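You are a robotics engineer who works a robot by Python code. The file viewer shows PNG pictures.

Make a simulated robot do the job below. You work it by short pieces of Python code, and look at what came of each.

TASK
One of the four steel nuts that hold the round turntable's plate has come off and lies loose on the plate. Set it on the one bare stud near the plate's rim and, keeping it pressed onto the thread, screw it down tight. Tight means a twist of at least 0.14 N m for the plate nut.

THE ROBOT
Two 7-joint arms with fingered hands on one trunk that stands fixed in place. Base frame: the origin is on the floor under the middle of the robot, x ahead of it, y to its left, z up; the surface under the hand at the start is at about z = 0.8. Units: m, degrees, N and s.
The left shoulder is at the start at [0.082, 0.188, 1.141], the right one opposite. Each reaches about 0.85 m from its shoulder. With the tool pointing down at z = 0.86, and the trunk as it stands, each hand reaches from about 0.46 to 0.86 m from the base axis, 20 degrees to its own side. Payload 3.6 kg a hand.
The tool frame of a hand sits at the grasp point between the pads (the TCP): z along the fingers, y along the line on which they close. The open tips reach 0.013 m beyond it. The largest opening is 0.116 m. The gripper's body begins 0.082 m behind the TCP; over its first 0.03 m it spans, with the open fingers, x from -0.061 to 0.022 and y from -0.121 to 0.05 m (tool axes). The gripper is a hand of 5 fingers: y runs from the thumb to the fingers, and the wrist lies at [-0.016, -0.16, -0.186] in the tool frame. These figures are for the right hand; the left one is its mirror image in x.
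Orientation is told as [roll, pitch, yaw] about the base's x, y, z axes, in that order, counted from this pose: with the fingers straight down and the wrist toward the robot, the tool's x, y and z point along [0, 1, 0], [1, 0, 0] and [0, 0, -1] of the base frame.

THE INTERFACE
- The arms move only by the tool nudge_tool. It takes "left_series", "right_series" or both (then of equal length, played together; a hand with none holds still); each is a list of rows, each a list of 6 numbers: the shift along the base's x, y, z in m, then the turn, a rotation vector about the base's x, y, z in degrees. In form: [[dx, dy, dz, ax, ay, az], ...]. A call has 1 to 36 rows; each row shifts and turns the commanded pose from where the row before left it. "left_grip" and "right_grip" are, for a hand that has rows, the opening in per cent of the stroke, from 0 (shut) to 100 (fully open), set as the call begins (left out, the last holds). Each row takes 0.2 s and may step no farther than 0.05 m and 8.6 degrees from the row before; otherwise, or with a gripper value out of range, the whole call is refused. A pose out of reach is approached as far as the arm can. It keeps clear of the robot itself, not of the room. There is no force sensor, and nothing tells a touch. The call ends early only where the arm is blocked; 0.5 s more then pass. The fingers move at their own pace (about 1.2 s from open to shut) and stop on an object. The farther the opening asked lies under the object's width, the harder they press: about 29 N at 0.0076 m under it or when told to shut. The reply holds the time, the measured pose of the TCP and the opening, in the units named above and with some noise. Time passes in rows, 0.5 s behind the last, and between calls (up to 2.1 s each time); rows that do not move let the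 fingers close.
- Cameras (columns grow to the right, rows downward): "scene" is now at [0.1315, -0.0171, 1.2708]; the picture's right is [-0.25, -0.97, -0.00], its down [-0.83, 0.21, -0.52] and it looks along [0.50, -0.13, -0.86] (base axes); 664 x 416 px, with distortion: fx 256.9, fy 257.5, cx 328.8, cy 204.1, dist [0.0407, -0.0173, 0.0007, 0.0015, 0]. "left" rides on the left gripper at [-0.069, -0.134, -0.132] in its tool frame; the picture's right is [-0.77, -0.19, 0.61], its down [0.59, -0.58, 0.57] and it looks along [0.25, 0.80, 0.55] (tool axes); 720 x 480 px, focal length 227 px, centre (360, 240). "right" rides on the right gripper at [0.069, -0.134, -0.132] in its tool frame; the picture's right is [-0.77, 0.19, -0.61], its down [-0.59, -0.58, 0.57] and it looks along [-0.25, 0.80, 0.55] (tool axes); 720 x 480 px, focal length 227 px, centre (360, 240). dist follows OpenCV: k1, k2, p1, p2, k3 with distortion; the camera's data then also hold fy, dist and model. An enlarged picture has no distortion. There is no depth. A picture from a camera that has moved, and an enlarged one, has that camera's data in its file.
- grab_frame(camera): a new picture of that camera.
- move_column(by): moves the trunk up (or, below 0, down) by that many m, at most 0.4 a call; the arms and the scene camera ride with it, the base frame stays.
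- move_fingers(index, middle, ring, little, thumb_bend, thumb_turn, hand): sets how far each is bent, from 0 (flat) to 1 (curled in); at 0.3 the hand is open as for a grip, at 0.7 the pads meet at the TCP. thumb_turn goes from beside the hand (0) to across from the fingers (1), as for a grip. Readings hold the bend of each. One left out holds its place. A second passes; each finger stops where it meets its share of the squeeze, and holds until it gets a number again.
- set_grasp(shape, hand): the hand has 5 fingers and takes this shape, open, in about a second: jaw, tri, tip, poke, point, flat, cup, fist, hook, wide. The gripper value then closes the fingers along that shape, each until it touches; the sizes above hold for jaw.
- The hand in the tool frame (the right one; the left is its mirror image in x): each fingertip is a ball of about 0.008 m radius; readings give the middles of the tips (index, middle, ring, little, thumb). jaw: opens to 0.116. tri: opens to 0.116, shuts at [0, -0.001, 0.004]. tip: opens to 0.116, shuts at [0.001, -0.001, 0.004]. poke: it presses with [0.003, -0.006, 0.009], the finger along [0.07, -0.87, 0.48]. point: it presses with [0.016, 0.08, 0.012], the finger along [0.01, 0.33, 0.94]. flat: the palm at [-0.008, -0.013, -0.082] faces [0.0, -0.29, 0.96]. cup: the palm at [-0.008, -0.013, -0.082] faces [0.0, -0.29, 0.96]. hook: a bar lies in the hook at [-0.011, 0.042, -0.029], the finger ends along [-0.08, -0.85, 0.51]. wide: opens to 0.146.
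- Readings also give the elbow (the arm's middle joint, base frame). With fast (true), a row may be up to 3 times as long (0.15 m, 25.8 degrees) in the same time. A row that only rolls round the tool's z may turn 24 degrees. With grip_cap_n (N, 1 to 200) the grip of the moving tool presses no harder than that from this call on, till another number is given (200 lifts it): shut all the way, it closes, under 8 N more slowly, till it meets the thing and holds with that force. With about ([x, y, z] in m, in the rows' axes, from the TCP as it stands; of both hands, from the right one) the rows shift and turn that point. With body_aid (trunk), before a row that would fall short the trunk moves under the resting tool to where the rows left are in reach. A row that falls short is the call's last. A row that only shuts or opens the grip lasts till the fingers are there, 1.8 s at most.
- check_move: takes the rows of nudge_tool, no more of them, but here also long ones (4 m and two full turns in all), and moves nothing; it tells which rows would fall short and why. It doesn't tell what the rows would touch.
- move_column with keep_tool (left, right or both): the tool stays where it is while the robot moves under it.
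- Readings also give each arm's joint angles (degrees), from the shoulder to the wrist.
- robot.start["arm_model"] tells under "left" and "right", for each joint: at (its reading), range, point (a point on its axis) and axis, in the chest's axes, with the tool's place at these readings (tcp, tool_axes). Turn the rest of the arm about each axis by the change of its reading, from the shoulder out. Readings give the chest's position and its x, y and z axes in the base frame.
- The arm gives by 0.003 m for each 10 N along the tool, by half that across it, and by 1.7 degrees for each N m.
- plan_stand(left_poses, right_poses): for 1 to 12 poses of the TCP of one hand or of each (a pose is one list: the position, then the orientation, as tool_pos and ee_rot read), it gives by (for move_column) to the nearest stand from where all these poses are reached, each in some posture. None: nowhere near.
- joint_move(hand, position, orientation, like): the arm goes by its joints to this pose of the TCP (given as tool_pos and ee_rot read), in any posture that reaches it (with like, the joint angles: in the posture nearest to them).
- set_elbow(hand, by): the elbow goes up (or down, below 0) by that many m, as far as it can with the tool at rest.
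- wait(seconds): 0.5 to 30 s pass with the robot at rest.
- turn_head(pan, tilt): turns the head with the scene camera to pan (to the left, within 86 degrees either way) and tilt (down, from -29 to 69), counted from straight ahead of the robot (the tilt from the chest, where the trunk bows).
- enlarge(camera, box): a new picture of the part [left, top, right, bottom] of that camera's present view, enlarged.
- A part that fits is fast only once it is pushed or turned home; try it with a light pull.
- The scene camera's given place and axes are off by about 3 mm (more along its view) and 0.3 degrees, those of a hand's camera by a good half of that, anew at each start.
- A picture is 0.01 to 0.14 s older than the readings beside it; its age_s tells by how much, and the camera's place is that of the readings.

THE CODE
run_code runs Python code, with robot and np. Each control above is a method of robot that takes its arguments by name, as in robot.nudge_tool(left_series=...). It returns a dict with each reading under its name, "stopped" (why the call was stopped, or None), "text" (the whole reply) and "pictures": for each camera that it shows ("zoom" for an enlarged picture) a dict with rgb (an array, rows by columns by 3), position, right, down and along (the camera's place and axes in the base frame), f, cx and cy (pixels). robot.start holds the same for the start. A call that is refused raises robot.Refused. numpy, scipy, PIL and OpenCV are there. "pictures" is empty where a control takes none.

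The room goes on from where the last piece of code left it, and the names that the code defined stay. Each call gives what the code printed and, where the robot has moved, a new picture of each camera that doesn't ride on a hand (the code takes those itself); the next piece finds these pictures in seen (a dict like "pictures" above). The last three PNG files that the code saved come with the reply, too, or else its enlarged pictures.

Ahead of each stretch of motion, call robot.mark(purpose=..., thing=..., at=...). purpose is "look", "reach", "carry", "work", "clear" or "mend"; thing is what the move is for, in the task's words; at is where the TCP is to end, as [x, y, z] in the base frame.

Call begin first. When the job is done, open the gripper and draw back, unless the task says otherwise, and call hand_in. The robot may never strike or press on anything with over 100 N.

Request:
begin()

```text
The code runs in /workdir/runs/start0.
time: 0.0
left_tool_pos: [0.5977, 0.0359, 1.0724]
left_ee_rot: [0.1, 0.1, 0.0]
left_gripper_width: 0.1158
left_shape: jaw
left_bend: [0.3, 0.3, 0.3, 0.3, 0.3, 0.98]
left_fingertips: [[-0.0084, 0.0662, 0.0048], [0.0095, 0.0664, 0.0055], [0.0276, 0.0662, 0.0002], [0.045, 0.0655, -0.0194], [0.0003, -0.0661, 0.0043]]
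left_joint angles: [73.0, 25.8, -22.1, 108.5, 25.1, -114.8, 46.1]
left_elbow: [0.3739, 0.2442, 1.0458]
right_tool_pos: [0.443, -0.403, 1.0193]
right_ee_rot: [0.0, 0.0, -0.1]
right_gripper_width: 0.116
right_shape: jaw
right_bend: [0.3, 0.3, 0.3, 0.3, 0.3, 0.98]
right_fingertips: [[0.0096, 0.0663, 0.0047], [-0.0101, 0.0657, 0.0042], [-0.0281, 0.0657, 0.0001], [-0.0438, 0.0656, -0.0196], [-0.0005, -0.0669, 0.004]]
right_joint angles: [21.9, 146.7, -44.0, 127.0, 25.4, 3.1, 106.4]
right_elbow: [0.0552, -0.3814, 1.377]
trunk travel left (down, up): [-0.325, 0.438]
chest position: [0.0419, 0.0009, 1.1332]
chest axes: [[0.9905, 0.0, -0.1372], [0.0, 1.0, 0.0003], [0.1372, -0.0003, 0.9905]]
head pan, tilt: [-14.3, 59.0]
at 0 s; pictures: scene
```

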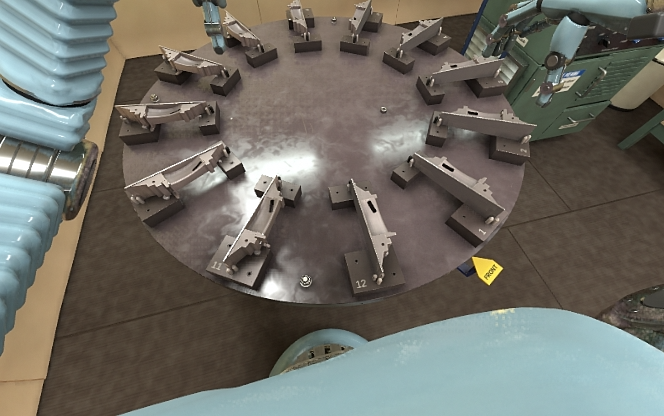

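```python
import numpy as np, cv2, json
from PIL import Image
print(robot.start.keys())
print(robot.start['arm_model'])
p=robot.start['pictures']['scene']
print({k:v for k,v in p.items() if k!='rgb'})
def save(pic,name,scale=1):
    im=Image.fromarray(np.asarray(pic['rgb']).astype(np.uint8))
    if scale!=1: im=im.resize((int(im.width*scale),int(im.height*scale)),Image.LANCZOS)
    im.save(name)
r=robot.enlarge(camera='scene',box=[100,0,560,320]); save(r['pictures']['zoom'],'z0.png')
print({k:v for k,v in r['pictures']['zoom'].items() if k!='rgb'}, r['pictures']['zoom']['rgb'].shape)
r=robot.grab_frame(camera='left'); save(r['pictures']['left'],'l.png')
r=robot.grab_frame(camera='right'); save(r['pictures']['right'],'r.png')
```

```text
dict_keys(['stopped', 'text', 'time', 'left_tool_pos', 'left_ee_rot', 'left_gripper_width', 'left_shape', 'left_bend', 'left_fingertips', 'left_joint angles', 'left_elbow', 'right_tool_pos', 'right_ee_rot', 'right_gripper_width', 'right_shape', 'right_bend', 'right_fingertips', 'right_joint angles', 'right_elbow', 'trunk travel left (down, up)', 'chest position', 'chest axes', 'head pan, tilt', 'pictures', 'arm_model'])
{'left': {'at': [73.0, 25.76, -22.14, 108.54, 25.08, -114.82, 46.07], 'range': [[-66.0, 170.0], [-23.0, 147.0], [-147.0, 147.0], [2.0, 144.0], [-164.0, 164.0], [-115.0, 115.0], [-172.0, 172.0]], 'point': [[0.0196, 0.1249, 0.0], [0.0388, 0.1887, 0.0136], [0.1273, 0.21, -0.0081], [0.3433, 0.2419, -0.0377], [0.3731, 0.1823, 0.0323], [0.3744, 0.0543, 0.1805], [0.4199, 0.0543, 0.1497]], 'axis': [[0.0001, -0.9554, -0.2953], [0.292, -0.2824, 0.9138], [-0.9457, -0.2277, 0.2319], [0.022, -0.7567, -0.6533], [-0.0067, 0.6534, -0.757], [-0.4038, -0.6943, -0.5957], [-0.8275, -0.0004, 0.5615]], 'slides': [False, False, False, False, False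, False, False], 'tcp': [0.5585, 0.0382, 0.0178], 'tool_axes': [[-0.0008, 1.0, -0.0004], [0.9906, 0.0009, 0.1365], [0.1365, -0.0003, -0.9906]]}, 'right': {'at': [21.87, 146.68, -43.97, 127.0, 25.35, 3.15, 106.44], 'range': [[-66.0, 170.0], [-23.0, 147.0], [-147.0, 147.0], [2.0, 144.0], [-164.0, 164.0], [-115.0, 115.0], [-172.0, 172.0]], 'point': [[0.0196, -0.1243, 0.0001], [0.0271, -0.1919, 0.0015], [0.0049, -0.2445, 0.0756], [-0.0216, -0.3817, 0.246], [0.0651, -0.4082, 0.2125], [0.2287, -0.4185, 0.1054], [0.2743, -0.4185, 0.0746]], 'axis': [[-0.0001, -0.9553, 0.2958], [-0.9279, -0.1102, -0.3562], [-0.2372, -0.5627, 0.7919], [0.4372, 0.6661, 0.6043], [0.8356, -0.0524, -0.5468], [0.5375, 0.2834, 0.7942], [0.8281, 0.0003, -0.5605]], 'slides': [False, False, False, False, False, False, False], 'tcp': [0.4129, -0.4022, -0.0571], 'tool_axes': [[-0.0004, 1.0, -0.0001], [0.9905, 0.0004, 0.1376], [0.1376, -0.0001, -0.9905]]}}
{'position': array([ 0.1315, -0.0171,  1.2708]), 'right': array([-2.467e-01, -9.691e-01, -2.000e-04]), 'down': array([-0.8306,  0.2115, -0.5151]), 'along': array([ 0.4992, -0.1269, -0.8571]), 'f': 256.9, 'cx': 328.8, 'cy': 204.1, 'fy': 257.5, 'dist': array([ 0.0407, -0.0173,  0.0007,  0.0015,  0.    ]), 'model': 'radial', 'age_s': 0.102}
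{'position': array([ 0.1315, -0.0171,  1.2708]), 'right': array([-2.467e-01, -9.691e-01, -2.000e-04]), 'down': array([-0.8306,  0.2115, -0.5151]), 'along': array([ 0.4992, -0.1269, -0.8571]), 'f': 338.5, 'cx': 331.5, 'cy': 263.7, 'age_s': 0.102} (415, 664, 3)
at 0 s; pictures: z0.png, l.png, r.png
```

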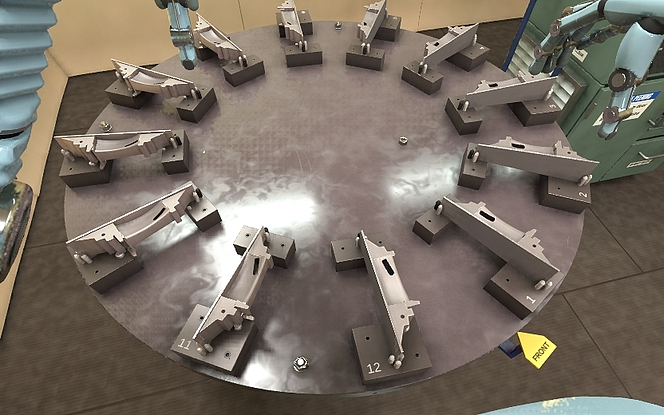

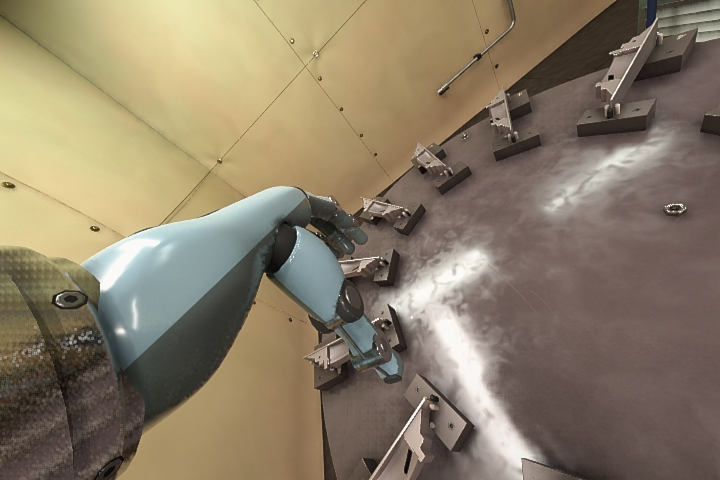

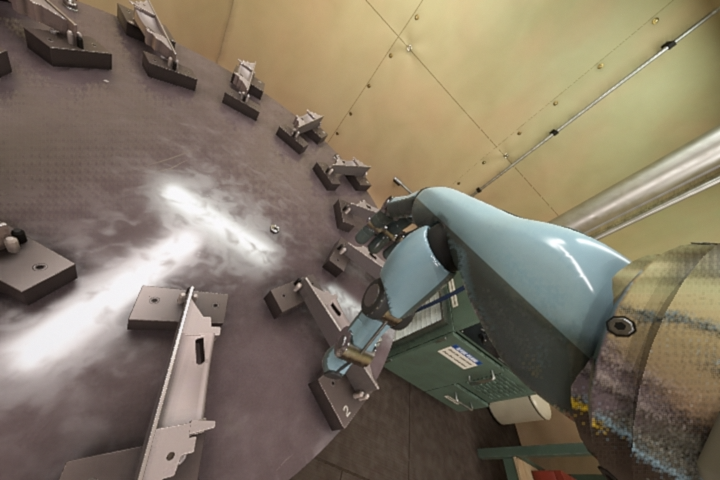

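```python
def zoom(cam,u,v,w=60,name=None,h=None):
    h=h or w*0.63
    r=robot.enlarge(camera=cam,box=[int(u-w/2),int(v-h/2),int(u+w/2),int(v+h/2)])
    p=r['pictures']['zoom']
    if name: save(p,name)
    return p
zs=[zoom('scene',384,109,60),zoom('scene',305,281,60),zoom('scene',155,97,60),zoom('scene',334,19,60),zoom('scene',500,140,100),zoom('scene',490,100,100)]
for z in zs: print(z['rgb'].shape,z['f'],z['cx'],z['cy'])
def mont(zs,name,cols=2):
    ims=[np.asarray(z['rgb'] if isinstance(z,dict) else z).astype(np.uint8) for z in zs]
    H=max(i.shape[0] for i in ims);W=max(i.shape[1] for i in ims)
    rows=(len(ims)+cols-1)//cols
    M=np.zeros((rows*H,cols*W,3),np.uint8)
    for k,i in enumerate(ims):
        M[(k//cols)*H:(k//cols)*H+i.shape[0],(k%cols)*W:(k%cols)*W+i.shape[1]]=i
    Image.fromarray(M).save(name)
mont(zs,'m.png')
```

```text
(415, 664, 3) 2865.2 -278.4 1263.6
(415, 664, 3) 2849.5 595.4 -633.8
(415, 664, 3) 2909.5 2271.7 1405.3
(415, 664, 3) 2881.1 276.0 2253.4
(415, 664, 3) 1712.6 -786.3 631.2
(415, 664, 3) 1710.3 -719.0 890.7
at 0 s; pictures: m.png
```

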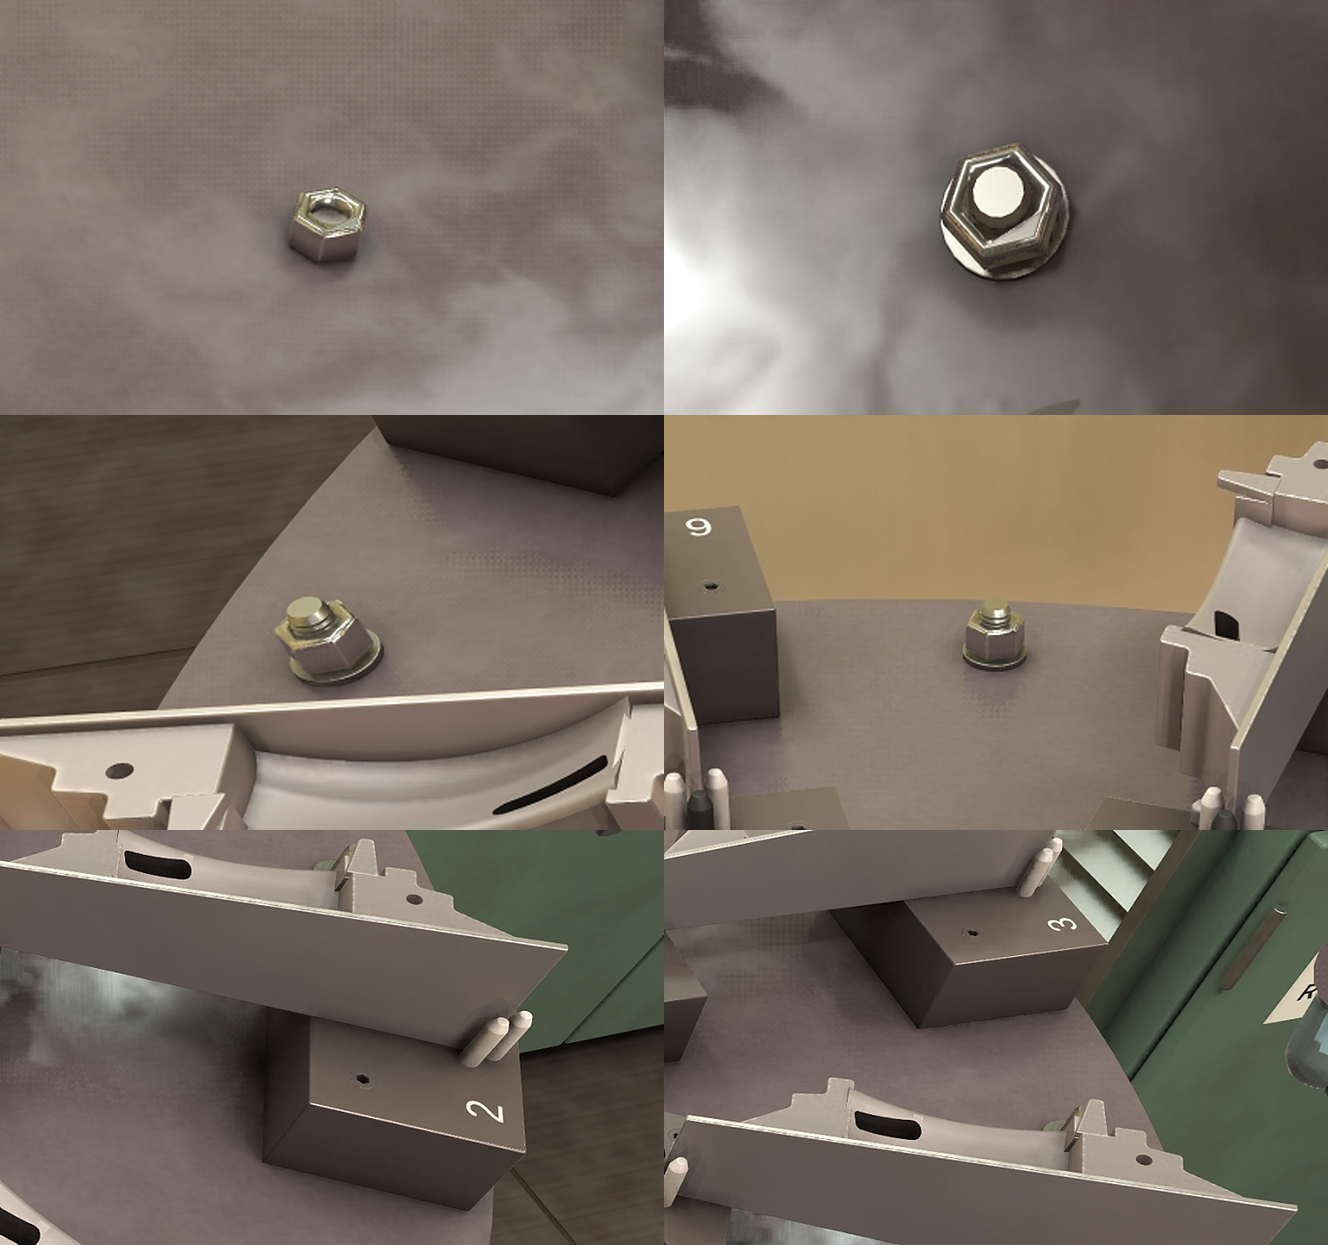

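```python
zn_s=zs[0]
zl=zoom('left',675,209,80); zr=zoom('right',275,229,80); zr2=zoom('right',350,300,120); zs2=zoom('scene',503,113,40)
zl2=zoom('left',465,135,80); zr3=zoom('right',105,80,80)
mont([zl,zr,zr2,zs2,zl2,zr3],'m.png')
for z in [zl,zr,zr2,zs2]: print(z['rgb'].shape,{k:v for k,v in z.items() if k!='rgb'})
```

```text
(480, 720, 3) {'position': array([ 0.4657, -0.03  ,  1.2059]), 'right': array([-0.1853, -0.7689, -0.6119]), 'down': array([-0.5771,  0.5892, -0.5655]), 'along': array([ 0.7953,  0.2484, -0.553 ]), 'f': 2040.5, 'cx': -2475.0, 'cy': 523.5, 'age_s': 0.111}
(480, 720, 3) {'position': array([ 0.3082, -0.3334,  1.1518]), 'right': array([ 0.1876, -0.7689,  0.6113]), 'down': array([-0.5766, -0.5901, -0.5651]), 'along': array([ 0.7952, -0.2464, -0.554 ]), 'f': 2040.5, 'cx': 1125.0, 'cy': 343.5, 'age_s': 0.102}
(480, 720, 3) {'position': array([ 0.3082, -0.3334,  1.1518]), 'right': array([ 0.1876, -0.7689,  0.6113]), 'down': array([-0.5766, -0.5901, -0.5651]), 'along': array([ 0.7952, -0.2464, -0.554 ]), 'f': 1360.3, 'cx': 420.0, 'cy': -117.0, 'age_s': 0.102}
(415, 664, 3) {'position': array([ 0.1315, -0.0171,  1.2708]), 'right': array([-2.467e-01, -9.691e-01, -2.000e-04]), 'down': array([-0.8306,  0.2115, -0.5151]), 'along': array([ 0.4992, -0.1269, -0.8571]), 'f': 3983.8, 'cx': -2315.2, 'cy': 1599.9, 'age_s': 0.102}
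at 0 s; pictures: m.png
```

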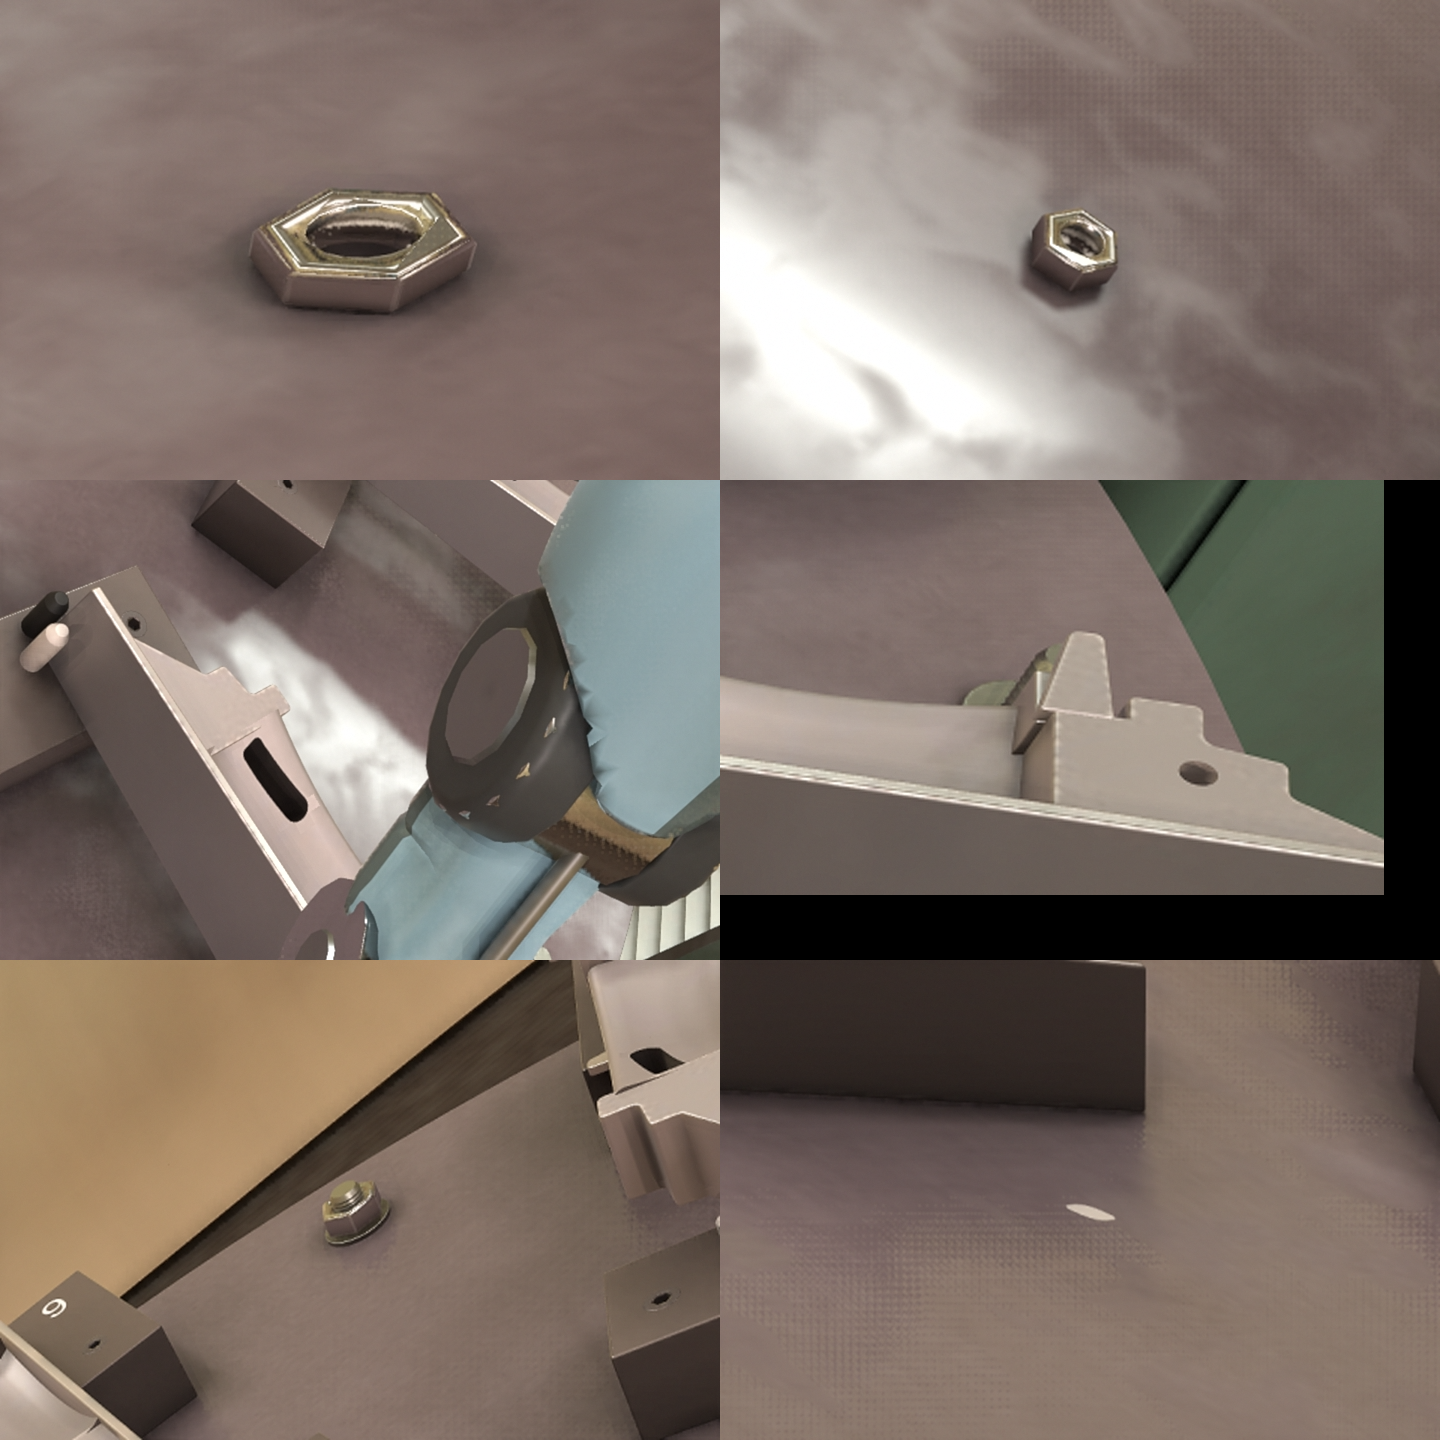

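```python
def ray(p,u,v):
    if 'dist' in p and p.get('dist') is not None:
        K=np.array([[p['f'],0,p['cx']],[0,p.get('fy',p['f']),p['cy']],[0,0,1]])
        x,y=cv2.undistortPoints(np.array([[[u,v]]],float),K,np.array(p['dist']))[0,0]
    else:
        x=(u-p['cx'])/p['f']; y=(v-p['cy'])/p['f']
    d=np.array(p['along'])+x*np.array(p['right'])+y*np.array(p['down'])
    return np.array(p['position']),d/np.linalg.norm(d)
def proj(p,X):
    X=np.atleast_2d(X)-np.array(p['position'])
    c=np.stack([X@p['right'],X@p['down'],X@p['along']],1)
    if 'dist' in p and p.get('dist') is not None:
        K=np.array([[p['f'],0,p['cx']],[0,p.get('fy',p['f']),p['cy']],[0,0,1]])
        return cv2.projectPoints(c,np.zeros(3),np.zeros(3),K,np.array(p['dist']))[0][:,0]
    return np.stack([p['cx']+p['f']*c[:,0]/c[:,2],p['cy']+p['f']*c[:,1]/c[:,2]],1)
def onz(p,u,v,z):
    o,d=ray(p,u,v); return o+d*(z-o[2])/d[2]
def tri(rs):
    A=np.zeros((3,3));b=np.zeros(3)
    for o,d in rs:
        M=np.eye(3)-np.outer(d,d);A+=M;b+=M@o
    X=np.linalg.solve(A,b)
    return X,[np.linalg.norm(np.cross(X-o,d)) for o,d in rs]
np.set_printoptions(precision=4,suppress=True)
rs=[ray(zn_s,330,211),ray(zl,364,231),ray(zr,1081-720,238)]
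print(tri(rs)); print(tri(rs[1:]),tri(rs[:2]),tri(rs[::2]))
N,_=tri(rs)
# nut corners
for z,pts in [(zl,[(259,229),(328,191),(433,193),(473,240),(400,280),(289,277)]),(zr,[(362,209),(391,225),(395,256),(360,268),(331,251),(328,219)]),(zn_s,[(299,197),(335,187),(365,201),(362,226),(325,236),(293,221)])]:
    P=np.array([onz(z,u,v,N[2]) for u,v in pts]); c=P.mean(0); print(c,np.linalg.norm(P-c,axis=1),np.degrees(np.arctan2((P-c)[:,1],(P-c)[:,0])))
# far nut (stud top)
print(tri([ray(zs[3],995-664,604-415),ray(zl2,346,1188-960)]))
for z,(u,v) in [(zs[1],(998-664,191)),(zs[2],(306,609-415)),(zs[3],(995-664,604-415)),(zs2,(1050-720,655-480))]:
    print([onz(z,u,v,h) for h in (0.81,0.82,0.83)])
```

```text
(array([ 0.6511, -0.3008,  0.8095]), [np.float64(0.0002934492542676064), np.float64(0.00046521290667618216), np.float64(0.0001789469316049072)])
(array([ 0.651 , -0.3009,  0.8098]), [np.float64(0.00030483489212383637), np.float64(0.0003048348921237135)]) (array([ 0.6515, -0.3012,  0.8091]), [np.float64(0.00035630684596534067), np.float64(0.0003563068459653172)]) (array([ 0.6512, -0.3007,  0.8093]), [np.float64(4.3394533539235116e-05), np.float64(4.3394533539187126e-05)])
[ 0.6511 -0.3007  0.8095] [0.0093 0.0091 0.0096 0.0094 0.0092 0.0099] [  29.7311  -30.0146  -88.361  -149.1613  151.0322   90.7873]
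[ 0.6511 -0.3007  0.8095] [0.0086 0.0091 0.0081 0.0088 0.0091 0.008 ] [  28.5067  -18.378   -80.202  -152.6368  161.5265   98.2132]
[ 0.6507 -0.3004  0.8095] [0.0086 0.0091 0.0096 0.0089 0.0091 0.0099] [  38.8901  -28.4023  -81.6773 -140.8744  152.2317   96.5011]
(array([ 1.1389, -0.291 ,  0.819 ]), [np.float64(0.0008926966103682165), np.float64(0.0008926966103681702)])
[array([ 0.2604, -0.0065,  0.81  ]), array([ 0.2576, -0.0067,  0.82  ]), array([ 0.2548, -0.0069,  0.83  ])]
[array([0.8571, 0.2983, 0.81  ]), array([0.8413, 0.2915, 0.82  ]), array([0.8256, 0.2846, 0.83  ])]
[array([ 1.1604, -0.2975,  0.81  ]), array([ 1.138 , -0.2914,  0.82  ]), array([ 1.1157, -0.2853,  0.83  ])]
[array([ 0.5646, -0.5964,  0.81  ]), array([ 0.5552, -0.5838,  0.82  ]), array([ 0.5458, -0.5712,  0.83  ])]
at 0 s; pictures: none, as the robot has not moved
```

```python
a=zoom('scene',478,105,130,'a.png'); b=zoom('right',335,325,240,'b.png',h=240*2/3); c=zoom('right',345,385,120,'c.png')
for z in (a,b,c): print(z['rgb'].shape,z['f'],z['cx'],z['cy'])
save(a,'a.png',2);save(b,'b.png',2);save(c,'c.png',2)
```

```text
(415, 664, 3) 1329.3 -424.0 714.0
(480, 720, 3) 680.2 435.0 -15.0
(480, 720, 3) 1360.3 450.0 -627.0
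at 0 s; pictures: a.png, b.png, c.png
```

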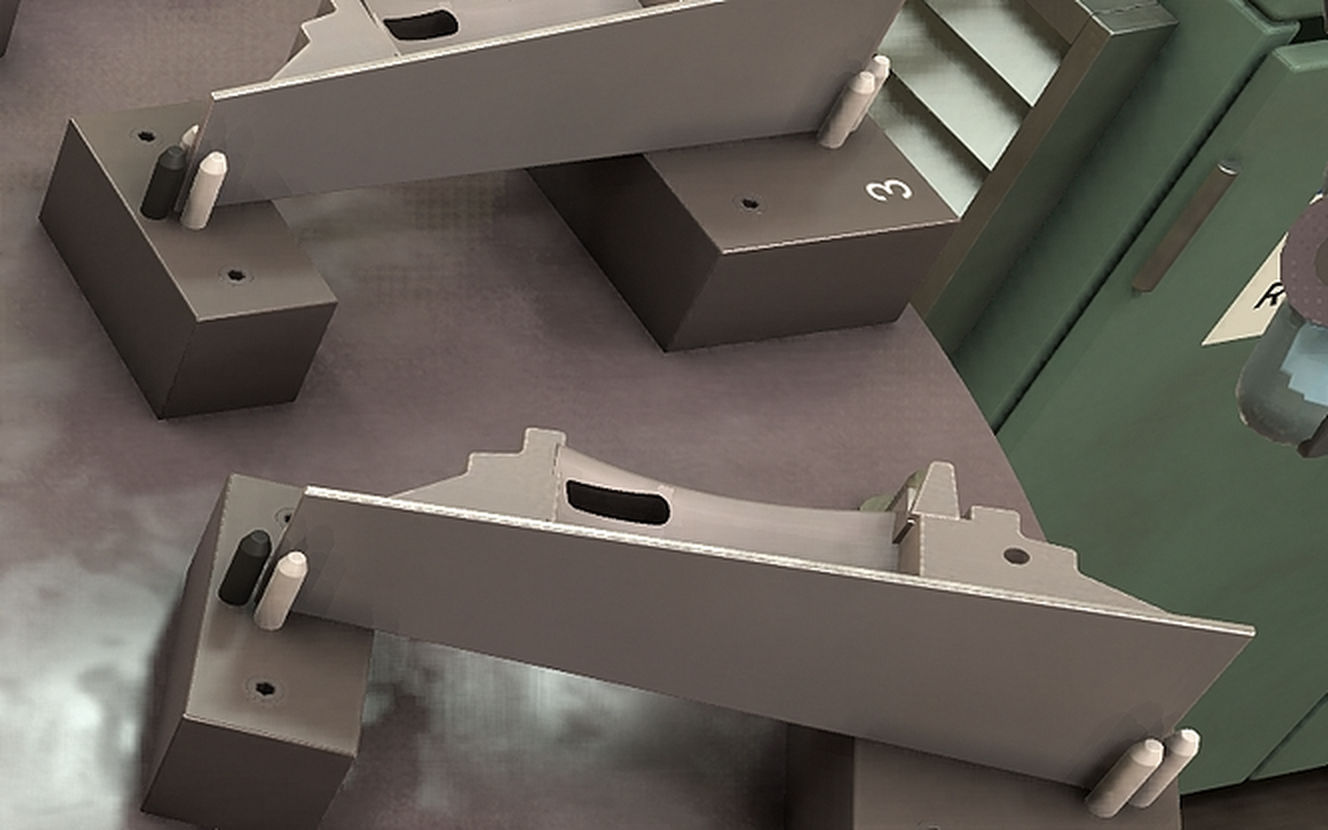

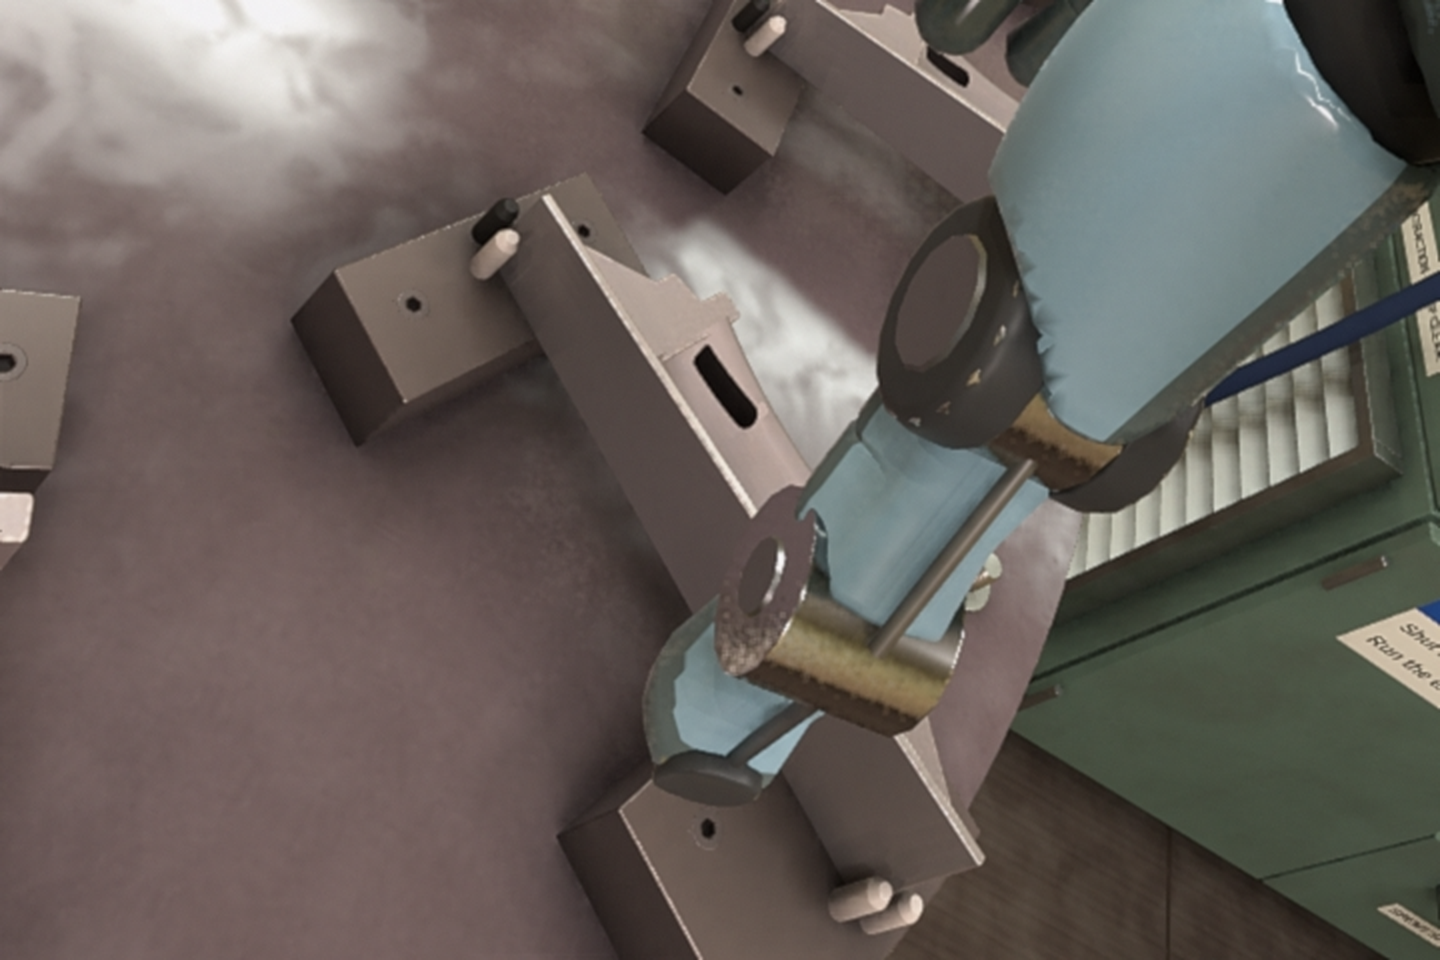

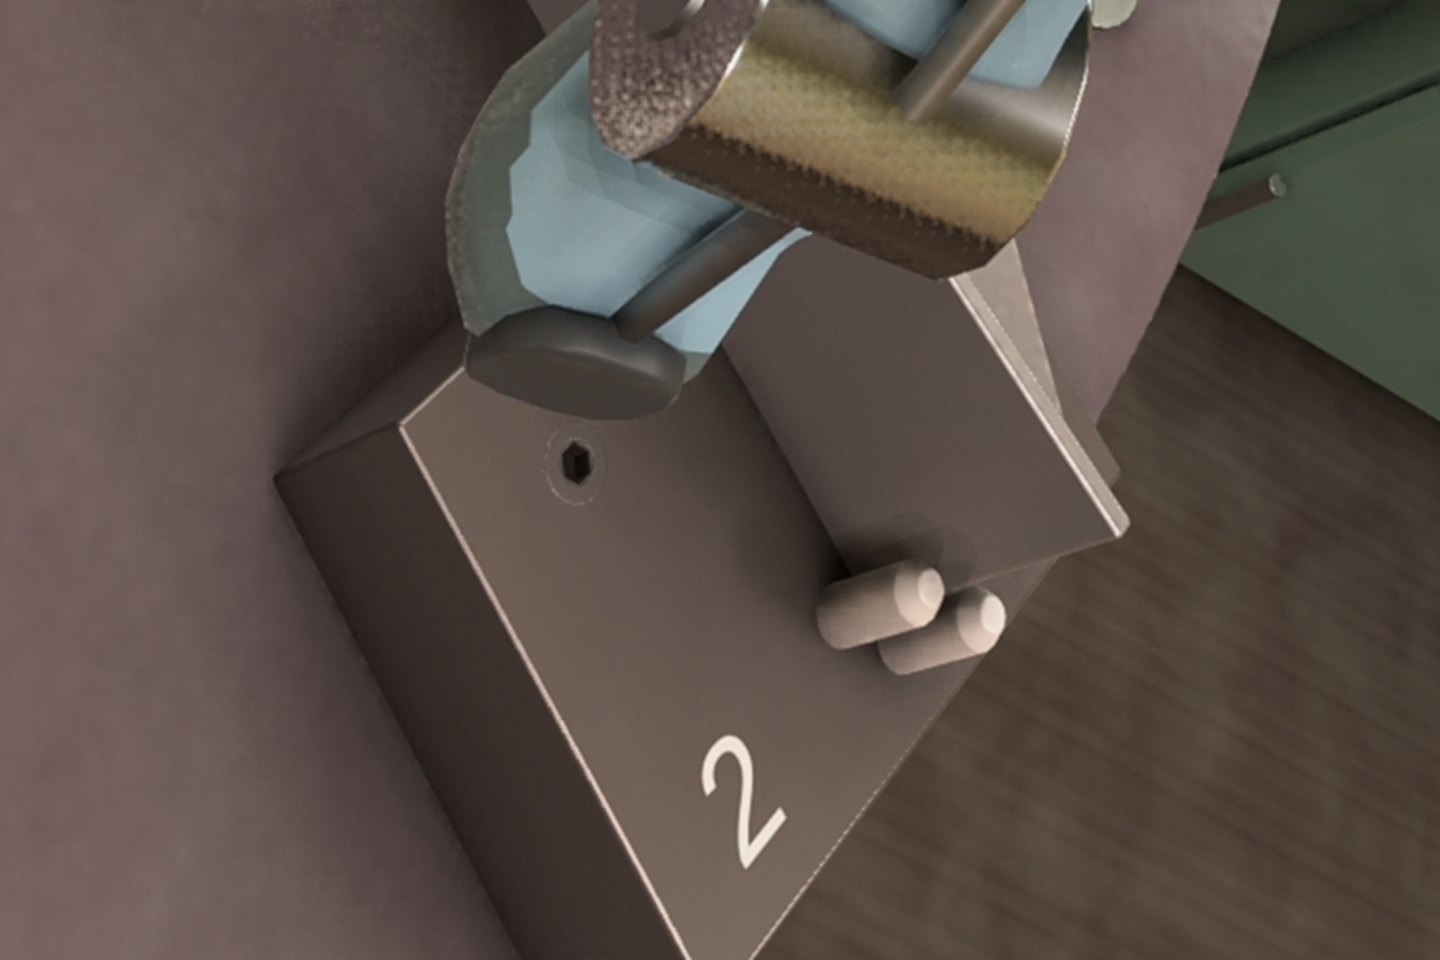

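```python
def T2(pa,pb): return tri([ray(a,pa[0]/2,pa[1]/2),ray(b,pb[0]/2,pb[1]/2)])
prs={'f2 plate top inner':((306,490),(546,198)),'f2 plate top outer':((1254,632),(982,861)),'b2 inner top':((186,715),(338,270)),'b2 top2':((354,755),(405,402)),'b2 bottom':((141,810),(291,320)),
'b2 far':((232,474),(587,174)),'b3 top':((198,320),(686,89)),'b3 bot':((161,418),(642,131)),'b3 bot2':((294,401),(726,193)),'tab':((545,430),(728,303)),'screw':((265,688),(413,304))}
for k,(pa,pb) in prs.items(): print(k,T2(pa,pb))
for k,(u,v),z in [('b3o bot',(666,351),0.801),('b3o bot2',(897,321),0.801),('b3o top',(722,252),0.838),('b3o top2',(958,219),0.838),('f2 tab2',(940,463),0.89),('f2 tab2 b',(1020,512),0.89),('f3 inner',(213,95),0.89)]:
    print(k,onz(a,u/2,v/2,z))
d=zoom('right',380,341,40,'d.png')
print(d['f'],d['cx'],d['cy'])
```

```text
f2 plate top inner (array([ 0.545 , -0.3923,  0.8636]), [np.float64(0.00034048440196910644), np.float64(0.00034048440196893833)])
f2 plate top outer (array([ 0.4435, -0.5539,  0.8758]), [np.float64(0.0015342978356731932), np.float64(0.0015342978356733537)])
b2 inner top (array([ 0.5153, -0.3601,  0.831 ]), [np.float64(0.0006973011138663169), np.float64(0.0006973011138662525)])
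b2 top2 (array([ 0.4943, -0.3918,  0.8306]), [np.float64(0.000573696636392699), np.float64(0.0005736966363927648)])
b2 bottom (array([ 0.5154, -0.3595,  0.8002]), [np.float64(0.0005361646432927532), np.float64(0.0005361646432927969)])
b2 far (array([ 0.587 , -0.4064,  0.8322]), [np.float64(0.0005344849812199954), np.float64(0.000534484981220055)])
b3 top (array([ 0.6418, -0.4235,  0.8332]), [np.float64(0.00036964415821079134), np.float64(0.0003696441582109026)])
b3 bot (array([ 0.642 , -0.4236,  0.8036]), [np.float64(0.0007775484767041751), np.float64(0.0007775484767042302)])
b3 bot2 (array([ 0.6405, -0.4616,  0.8031]), [np.float64(0.0010782372586286685), np.float64(0.0010782372586285894)])
tab (array([ 0.5449, -0.4496,  0.8689]), [np.float64(0.0005118644999743143), np.float64(0.0005118644999742766)])
screw (array([ 0.5179, -0.3809,  0.8319]), [np.float64(0.0006120546890220054), np.float64(0.0006120546890219217)])
b3o bot [ 0.6351 -0.5709  0.801 ]
b3o bot2 [ 0.6308 -0.6391  0.801 ]
b3o top [ 0.6273 -0.5622  0.838 ]
b3o top2 [ 0.6243 -0.6294  0.838 ]
f2 tab2 [ 0.4921 -0.5031  0.89  ]
f2 tab2 b [ 0.4744 -0.5105  0.89  ]
f3 inner [ 0.6511 -0.4111  0.89  ]
3627.6 40.0 -1368.0
at 0 s; pictures: d.png
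```

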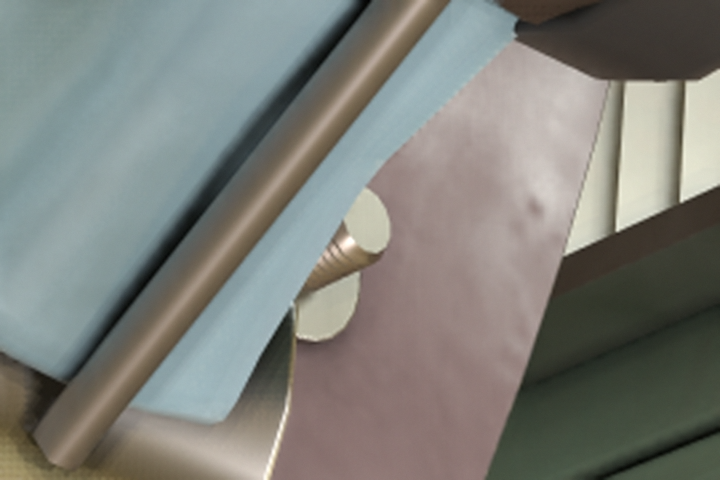

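```python
from scipy.spatial.transform import Rotation as Rot
from scipy.optimize import least_squares
print(tri([ray(d,364,220),ray(zs2,1056-720,660-480)]), onz(d,364,220,0.819))
S=np.array([0.556,-0.586,0.819])
R0=np.array([[0,1,0],[1,0,0],[0,0,-1.]]).T
def Rof(rpy): return Rot.from_euler('xyz',rpy,degrees=True).as_matrix()@R0
am=robot.start['arm_model']['right']
def fk(q,st=None,am=am,full=False):
    st=st or robot.start
    Rm=np.eye(3);t=np.zeros(3);pts=[]
    for i in range(7):
        ax=np.array(am['axis'][i]);ax=ax/np.linalg.norm(ax);p=np.array(am['point'][i])
        pts.append(Rm@p+t)
        Ri=Rot.from_rotvec(ax*np.radians(q[i]-am['at'][i])).as_matrix()
        t=Rm@(p-Ri@p)+t;Rm=Rm@Ri
    C=np.array(st['chest axes']).T;c=np.array(st['chest position'])
    P=C@(Rm@np.array(am['tcp'])+t)+c; R=C@Rm@np.array(am['tool_axes']).T
    if full: return P,R,[C@p+c for p in pts]
    return P,R
q0=np.array(robot.start['right_joint angles'])
print(fk(q0))
lo,hi=np.array(am['range']).T
def ik(P,R,qi,st=None,w=1e-4):
    def f(q):
        p,r=fk(q,st); return np.r_[(p-P)*10,Rot.from_matrix(r@R.T).as_rotvec(),w*(q-qi)/57]
    s=least_squares(f,np.clip(qi,lo+1.1,hi-1.1),bounds=(lo+1,hi-1))
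    return s.x,np.linalg.norm(s.fun[:6])
for sgn in (1,-1):
    q,e=ik(S,Rof([0,0,-30]),q0)
    for yaw in np.arange(-30,-30+sgn*181,sgn*15):
        q,e=ik(S,Rof([0,0,yaw]),q,w=1e-2)
        print(yaw,np.round(q),round(e,4),np.round(fk(q,full=True)[2][3],3))
```

```text
(array([ 0.5623, -0.5945,  0.8118]), [np.float64(0.0006151652387805052), np.float64(0.0006151652387805092)]) [ 0.5576 -0.5889  0.819 ]
(array([ 0.4431, -0.4016,  1.0201]), array([[ 0.0007,  1.    ,  0.0009],
       [ 1.    , -0.0007, -0.0005],
       [-0.0004,  0.0009, -1.    ]]))
-30 [ 41.  92. -61.  83.  44. -27.  72.] 0.0 [ 0.156 -0.493  1.143]
-15 [ 40.  93. -63.  77.  82. -13.  25.] 0.0013 [ 0.152 -0.494  1.144]
0 [ 21.  82. -27.  64. 115. -30. -34.] 0.0006 [ 0.14  -0.493  1.084]
15 [ 30.  74. -21.  45. 122. -51. -64.] 0.0003 [ 0.174 -0.477  1.057]
30 [ 52.  66. -29.  11. 123. -72. -91.] 0.0486 [ 0.256 -0.438  1.069]
45 [  55.   68.  -52.   11.  142.  -74. -103.] 0.2017 [ 0.259 -0.437  1.072]
60 [  59.   68.  -72.   11.  156.  -76. -114.] 0.3458 [ 0.265 -0.434  1.078]
75 [  63.   68.  -81.   11.  157.  -78. -125.] 0.4757 [ 0.273 -0.43   1.085]
90 [  66.   67.  -85.   11.  151.  -81. -135.] 0.5859 [ 0.283 -0.423  1.091]
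105 [  69.   65.  -86.   11.  142.  -84. -147.] 0.6703 [ 0.295 -0.413  1.098]
120 [  73.   63.  -87.   11.  131.  -87. -159.] 0.7229 [ 0.308 -0.401  1.102]
135 [  74.   60.  -78.   11.  111.  -90. -171.] 0.7394 [ 0.321 -0.387  1.104]
150 [  73.   60.  -69.   21.   91.  -91. -171.] 0.7406 [ 0.319 -0.389  1.105]
-30 [ 41.  92. -61.  83.  44. -27.  72.] 0.0 [ 0.156 -0.493  1.143]
-45 [ 43.  89. -59.  86.  38. -45.  87.] 0.0001 [ 0.17  -0.489  1.13 ]
-60 [ 47.  83. -59.  84.  37. -62.  95.] 0.0001 [ 0.194 -0.479  1.113]
-75 [ 52.  77. -59.  77.  38. -76. 102.] 0.0 [ 0.225 -0.463  1.095]
-90 [ 57.  69. -59.  66.  39. -86. 106.] 0.0001 [ 0.26  -0.438  1.08 ]
-105 [ 63.  59. -59.  49.  39. -93. 109.] 0.0001 [ 0.301 -0.4    1.07 ]
-120 [ 74.  43. -63.  11.  40. -88. 107.] 0.0316 [ 0.359 -0.317  1.071]
-135 [ 75.  44. -70.  11.  51. -89. 118.] 0.1853 [ 0.358 -0.32   1.075]
-150 [ 76.  46. -78.  11.  63. -91. 128.] 0.3303 [ 0.357 -0.325  1.08 ]
-165 [ 77.  48. -82.  11.  73. -91. 139.] 0.4618 [ 0.354 -0.334  1.086]
-180 [ 77.  50. -83.  11.  83. -92. 150.] 0.5742 [ 0.349 -0.344  1.092]
-195 [ 77.  53. -83.  11.  92. -92. 162.] 0.6617 [ 0.342 -0.357  1.098]
-210 [  82.   54. -144.   11.  161.  -87.  171.] 0.7186 [ 0.333 -0.371  1.102]
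at 0 s; pictures: none, as the robot has not moved
```

```python
P0=np.array(robot.start['right_tool_pos'])
for y0,dy in [(0,10),(0,-10)]:
    rows=[list(np.array([S[0],S[1],0.95])-P0)+[0,0,y0],[0,0,0.82-0.95,0,0,0]]+[[0,0,0,0,0,dy]]*20
    r=robot.check_move(right_series=rows); print(r['text'])
for y in (30,0,-30,-60,-90):
    rows=[list(np.array([N[0],N[1],0.9])-P0)+[0,0,y],[0,0,0.813-0.9,0,0,0]]
    r=robot.check_move(right_series=rows); print(y,r['text'])
```

```text
right hand would fall short: row 5, 6, 7, 8, 9, 10, 11, 12, 13, 14, 15, 16, 17, 18, 19, 20, 21, 22 (row 5: the arm is stretched; short by 0.001 m and 4.0 degrees; no clear posture reaches the last pose from here; with body_aid the robot looks for a place from which the rows are in reach)
right fingertips at the last pose, as now bent (base frame): [[0.497, -0.617, 0.815], [0.49, -0.599, 0.815], [0.484, -0.582, 0.82], [0.479, -0.567, 0.84], [0.619, -0.563, 0.816]]
right hand would fall short: row 15, 16, 17, 18, 19, 20, 21, 22 (row 15: the arm is stretched; short by 0.002 m and 12.0 degrees; no clear posture reaches the last pose from here; with body_aid the robot looks for a place from which the rows are in reach)
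right fingertips at the last pose, as now bent (base frame): [[0.491, -0.571, 0.815], [0.497, -0.554, 0.815], [0.503, -0.537, 0.82], [0.509, -0.522, 0.84], [0.619, -0.608, 0.816]]
30 right hand would fall short: row 1, 2 (row 1: joint 1, 2 at its end (1 is at the shoulder); short by 0.01 m and 1.0 degrees; another posture of the arm reaches the last pose; with body_aid the robot looks for a place from which the rows are in reach)
right fingertips at the last pose, as now bent (base frame): [[0.703, -0.259, 0.808], [0.713, -0.276, 0.808], [0.722, -0.292, 0.813], [0.73, -0.305, 0.833], [0.593, -0.334, 0.809]]
0 right hand would fall short: row 2 (row 2: joint 1, 2 at its end (1 is at the shoulder); short by 0.077 m and 0.0 degrees; another posture of the arm reaches the last pose; with body_aid the robot looks for a place from which the rows are in reach)
right fingertips at the last pose, as now bent (base frame): [[0.717, -0.291, 0.808], [0.717, -0.31, 0.808], [0.717, -0.328, 0.813], [0.717, -0.344, 0.833], [0.584, -0.3, 0.809]]
-30 right hand would fall short: row 1, 2 (row 1: joint 1, 2 at its end (1 is at the shoulder); short by 0.029 m and 3.0 degrees; another posture of the arm reaches the last pose; with body_aid the robot looks for a place from which the rows are in reach)
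right fingertips at the last pose, as now bent (base frame): [[0.712, -0.325, 0.808], [0.703, -0.342, 0.808], [0.694, -0.358, 0.813], [0.686, -0.371, 0.833], [0.593, -0.267, 0.809]]
-60 right hand would fall short: row 1, 2 (row 1: joint 1, 2 at its end (1 is at the shoulder); short by 0.068 m and 16.0 degrees; another posture of the arm reaches the last pose; with body_aid the robot looks for a place from which the rows are in reach)
right fingertips at the last pose, as now bent (base frame): [[0.692, -0.353, 0.808], [0.675, -0.362, 0.808], [0.66, -0.371, 0.813], [0.646, -0.379, 0.833], [0.617, -0.242, 0.809]]
-90 right hand would fall short: row 1, 2 (row 1: joint 1, 2 at its end (1 is at the shoulder); short by 0.098 m and 34.0 degrees; another posture of the arm reaches the last pose; with body_aid the robot looks for a place from which the rows are in reach)
right fingertips at the last pose, as now bent (base frame): [[0.66, -0.366, 0.808], [0.641, -0.366, 0.808], [0.623, -0.366, 0.813], [0.607, -0.366, 0.833], [0.651, -0.233, 0.809]]
at 0 s; pictures: scene
```

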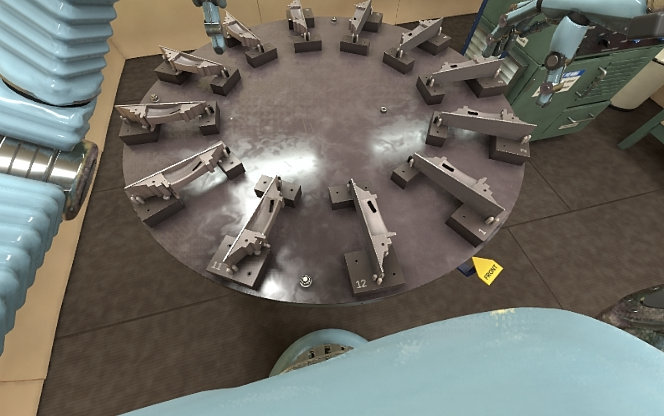

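```python
def ik2(P,R,qi,ez,st=None):
    def f(q):
        p,r,pts=fk(q,st,full=True); return np.r_[(p-P)*10,Rot.from_matrix(r@R.T).as_rotvec(),0.3*(pts[3][2]-ez)]
    s=least_squares(f,np.clip(qi,lo+1.1,hi-1.1),bounds=(lo+1,hi-1))
    return s.x,np.linalg.norm(s.fun[:6])
for ez in (0.9,0.96,1.02):
    print('ez',ez)
    q=np.array([30,60,-20,80,70,-50,30.])
    for yaw in (20,10,0,-20,-40,-60,-80,-100,-110,-116):
        q,e=ik2(S,Rof([0,0,yaw]),q,ez)
        print(yaw,np.round(q),round(e,4),np.round(fk(q,full=True)[2][3],3))
    for z in (0.813,0.9):
        q,e=ik2(np.array([N[0],N[1],z]),Rof([0,0,4]),np.array([30,60,-20,80,70,-50,30.]),ez)
        print('nut',z,np.round(q),round(e,4),np.round(fk(q,full=True)[2][3],3))
print(robot.plan_stand(right_poses=[list(S)+[0,0,y] for y in (30,-60,-150)])['text'])
print(robot.plan_stand(right_poses=[list(S)+[0,0,y] for y in (15,-60,-115)]+[[N[0],N[1],0.813,0,0,4]])['text'])
```

```text
ez 0.9
20 [ 43.  50.  52.  37.  46. -83. -75.] 0.0049 [ 0.242 -0.42   1.001]
10 [ 37.  43.  54.  53.  42. -81. -61.] 0.0018 [ 0.231 -0.4    0.96 ]
0 [ 35.  37.  54.  65.  36. -78. -49.] 0.0008 [ 0.223 -0.381  0.934]
-20 [ 32.  29.  51.  79.  21. -73. -26.] 0.0 [ 0.217 -0.347  0.903]
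-40 [ 42.  17.  60.  86.  -8. -70. -15.] 0.0 [ 0.265 -0.277  0.9  ]
-60 [ 42.  15.  51.  84. -27. -70.  13.] 0.0 [ 0.27  -0.267  0.9  ]
-80 [ 42.  23.  35.  74. -36. -81.  46.] 0.0003 [ 0.272 -0.298  0.915]
-100 [ 51.  26.  32.  55. -46. -89.  68.] 0.0016 [ 0.31  -0.301  0.958]
-110 [ 58.  30.  30.  40. -48. -91.  81.] 0.0041 [ 0.333 -0.307  0.995]
-116 [ 65.  33.  29.  26. -49. -90.  90.] 0.0111 [ 0.348 -0.312  1.031]
nut 0.813 [ 31.  32.   5.  91.  30. -67.   2.] 0.0 [ 0.221 -0.34   0.9  ]
nut 0.9 [ 43.  16.  27.  97.  16. -89. -16.] 0.0001 [ 0.279 -0.257  0.905]
ez 0.96
20 [ 43.  50.  52.  37.  46. -83. -75.] 0.0021 [ 0.242 -0.42   1.002]
10 [ 38.  43.  54.  53.  42. -81. -61.] 0.0 [ 0.231 -0.4    0.961]
0 [ 51.  30.  80.  65.   9. -86. -68.] 0.0 [ 0.292 -0.336  0.96 ]
-20 [ 59.  19.  88.  80.  -7. -77. -59.] 0.0 [ 0.324 -0.271  0.96 ]
-40 [ 62.  10.  87.  86. -21. -64. -40.] 0.0 [ 0.336 -0.223  0.96 ]
-60 [ 63.   6.  82.  84. -42. -55. -10.] 0.0 [ 0.338 -0.198  0.96 ]
-80 [ 62.   7.  73.  75. -65. -59.  27.] 0.0 [ 0.337 -0.205  0.96 ]
-100 [ 54.  23.  40.  55. -55. -85.  65.] 0.0 [ 0.32  -0.283  0.96 ]
-110 [ 59.  30.  30.  40. -48. -91.  81.] 0.0016 [ 0.333 -0.307  0.996]
-116 [ 65.  33.  29.  25. -49. -90.  91.] 0.007 [ 0.349 -0.312  1.035]
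nut 0.813 [ 33.  50. -16.  91.  40. -55.  20.] 0.0 [ 0.217 -0.409  0.96 ]
nut 0.9 [ 37.  46.  -3.  97.  40. -73.  14.] 0.0 [ 0.24  -0.392  0.96 ]
ez 1.02
20 [ 35.  61.  16.  35.  84. -71. -69.] 0.0 [ 0.209 -0.449  1.02 ]
10 [ 23.  66.   3.  52.  96. -54. -50.] 0.0 [ 0.161 -0.469  1.02 ]
0 [ 16.  68.   2.  63.  87. -45. -30.] 0.0 [ 0.136 -0.476  1.02 ]
-20 [ 12.  69.   0.  78.  55. -43.  18.] 0.0 [ 0.119 -0.48   1.02 ]
-40 [ 16.  69.  -7.  84.  32. -56.  54.] 0.0 [ 0.135 -0.476  1.02 ]
-60 [ 26.  67. -17.  83.  23. -73.  75.] 0.0 [ 0.173 -0.465  1.02 ]
-80 [ 39.  63. -25.  73.  19. -88.  89.] 0.0 [ 0.223 -0.442  1.02 ]
-100 [ 50.  54. -27.  55.  14. -97.  97.] 0.0 [ 0.28  -0.399  1.02 ]
-110 [ 57.  45. -15.  39.  -2. -98.  96.] 0.0 [ 0.316 -0.358  1.02 ]
-116 [ 66.  34.  29.  23. -49. -90.  91.] 0.0023 [ 0.351 -0.313  1.04 ]
nut 0.813 [ 40.  63. -35.  92.  44. -45.  35.] 0.0 [ 0.226 -0.44   1.02 ]
nut 0.9 [ 40.  61. -19.  97.  48. -62.  26.] 0.0 [ 0.232 -0.436  1.02 ]
by: None
by: -0.2
at 0 s; pictures: scene
```

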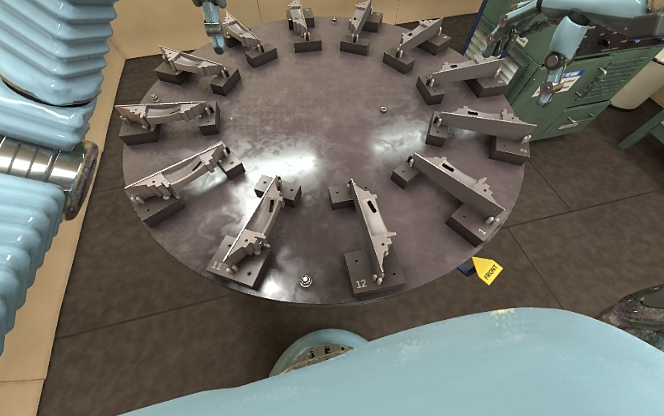

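```python
def hexpts(c,R,ang,z): return np.array([[c[0]+R*np.cos(np.radians(ang+60*k)),c[1]+R*np.sin(np.radians(ang+60*k)),z] for k in range(6)])
def crop(p,X,half=100,sc=4):
    u,v=proj(p,X)[0]; x0=int(u-half);y0=int(v-half)
    M=np.array([[sc,0,-x0*sc+(sc-1)/2],[0,sc,-y0*sc+(sc-1)/2]],float)
    im=cv2.warpAffine(np.asarray(p['rgb']).astype(np.uint8),M,(int(2*half*sc),int(2*half*sc)),flags=cv2.INTER_CUBIC)
    q=dict(p);q['rgb']=im;q['f']=p['f']*sc;q['cx']=(p['cx']-x0)*sc+(sc-1)/2;q['cy']=(p['cy']-y0)*sc+(sc-1)/2
    return q
def line(im,p,A,B,col=(0,255,0)):
    a_,b_=proj(p,np.array([A,B])); cv2.line(im,tuple(np.round(a_*16).astype(int)),tuple(np.round(b_*16).astype(int)),col,1,cv2.LINE_AA,4)
def drawhex(p,c,R,ang,z0,z1,im=None):
    im=p['rgb'].copy() if im is None else im
    A=hexpts(c,R,ang,z0);B=hexpts(c,R,ang,z1)
    for k in range(6):
        line(im,p,A[k],A[(k+1)%6],(255,0,0));line(im,p,B[k],B[(k+1)%6]);line(im,p,A[k],B[k],(0,255,255))
    return im
cs=[crop(zl,N,140,2.5),crop(zr,N,70,5),crop(zn_s,N,70,5)]
mont(cs+[drawhex(c_,N,0.0093,34,0.801,0.8095) for c_ in cs],'m.png',3)
```

```text
at 0 s; pictures: none, as the robot has not moved
```

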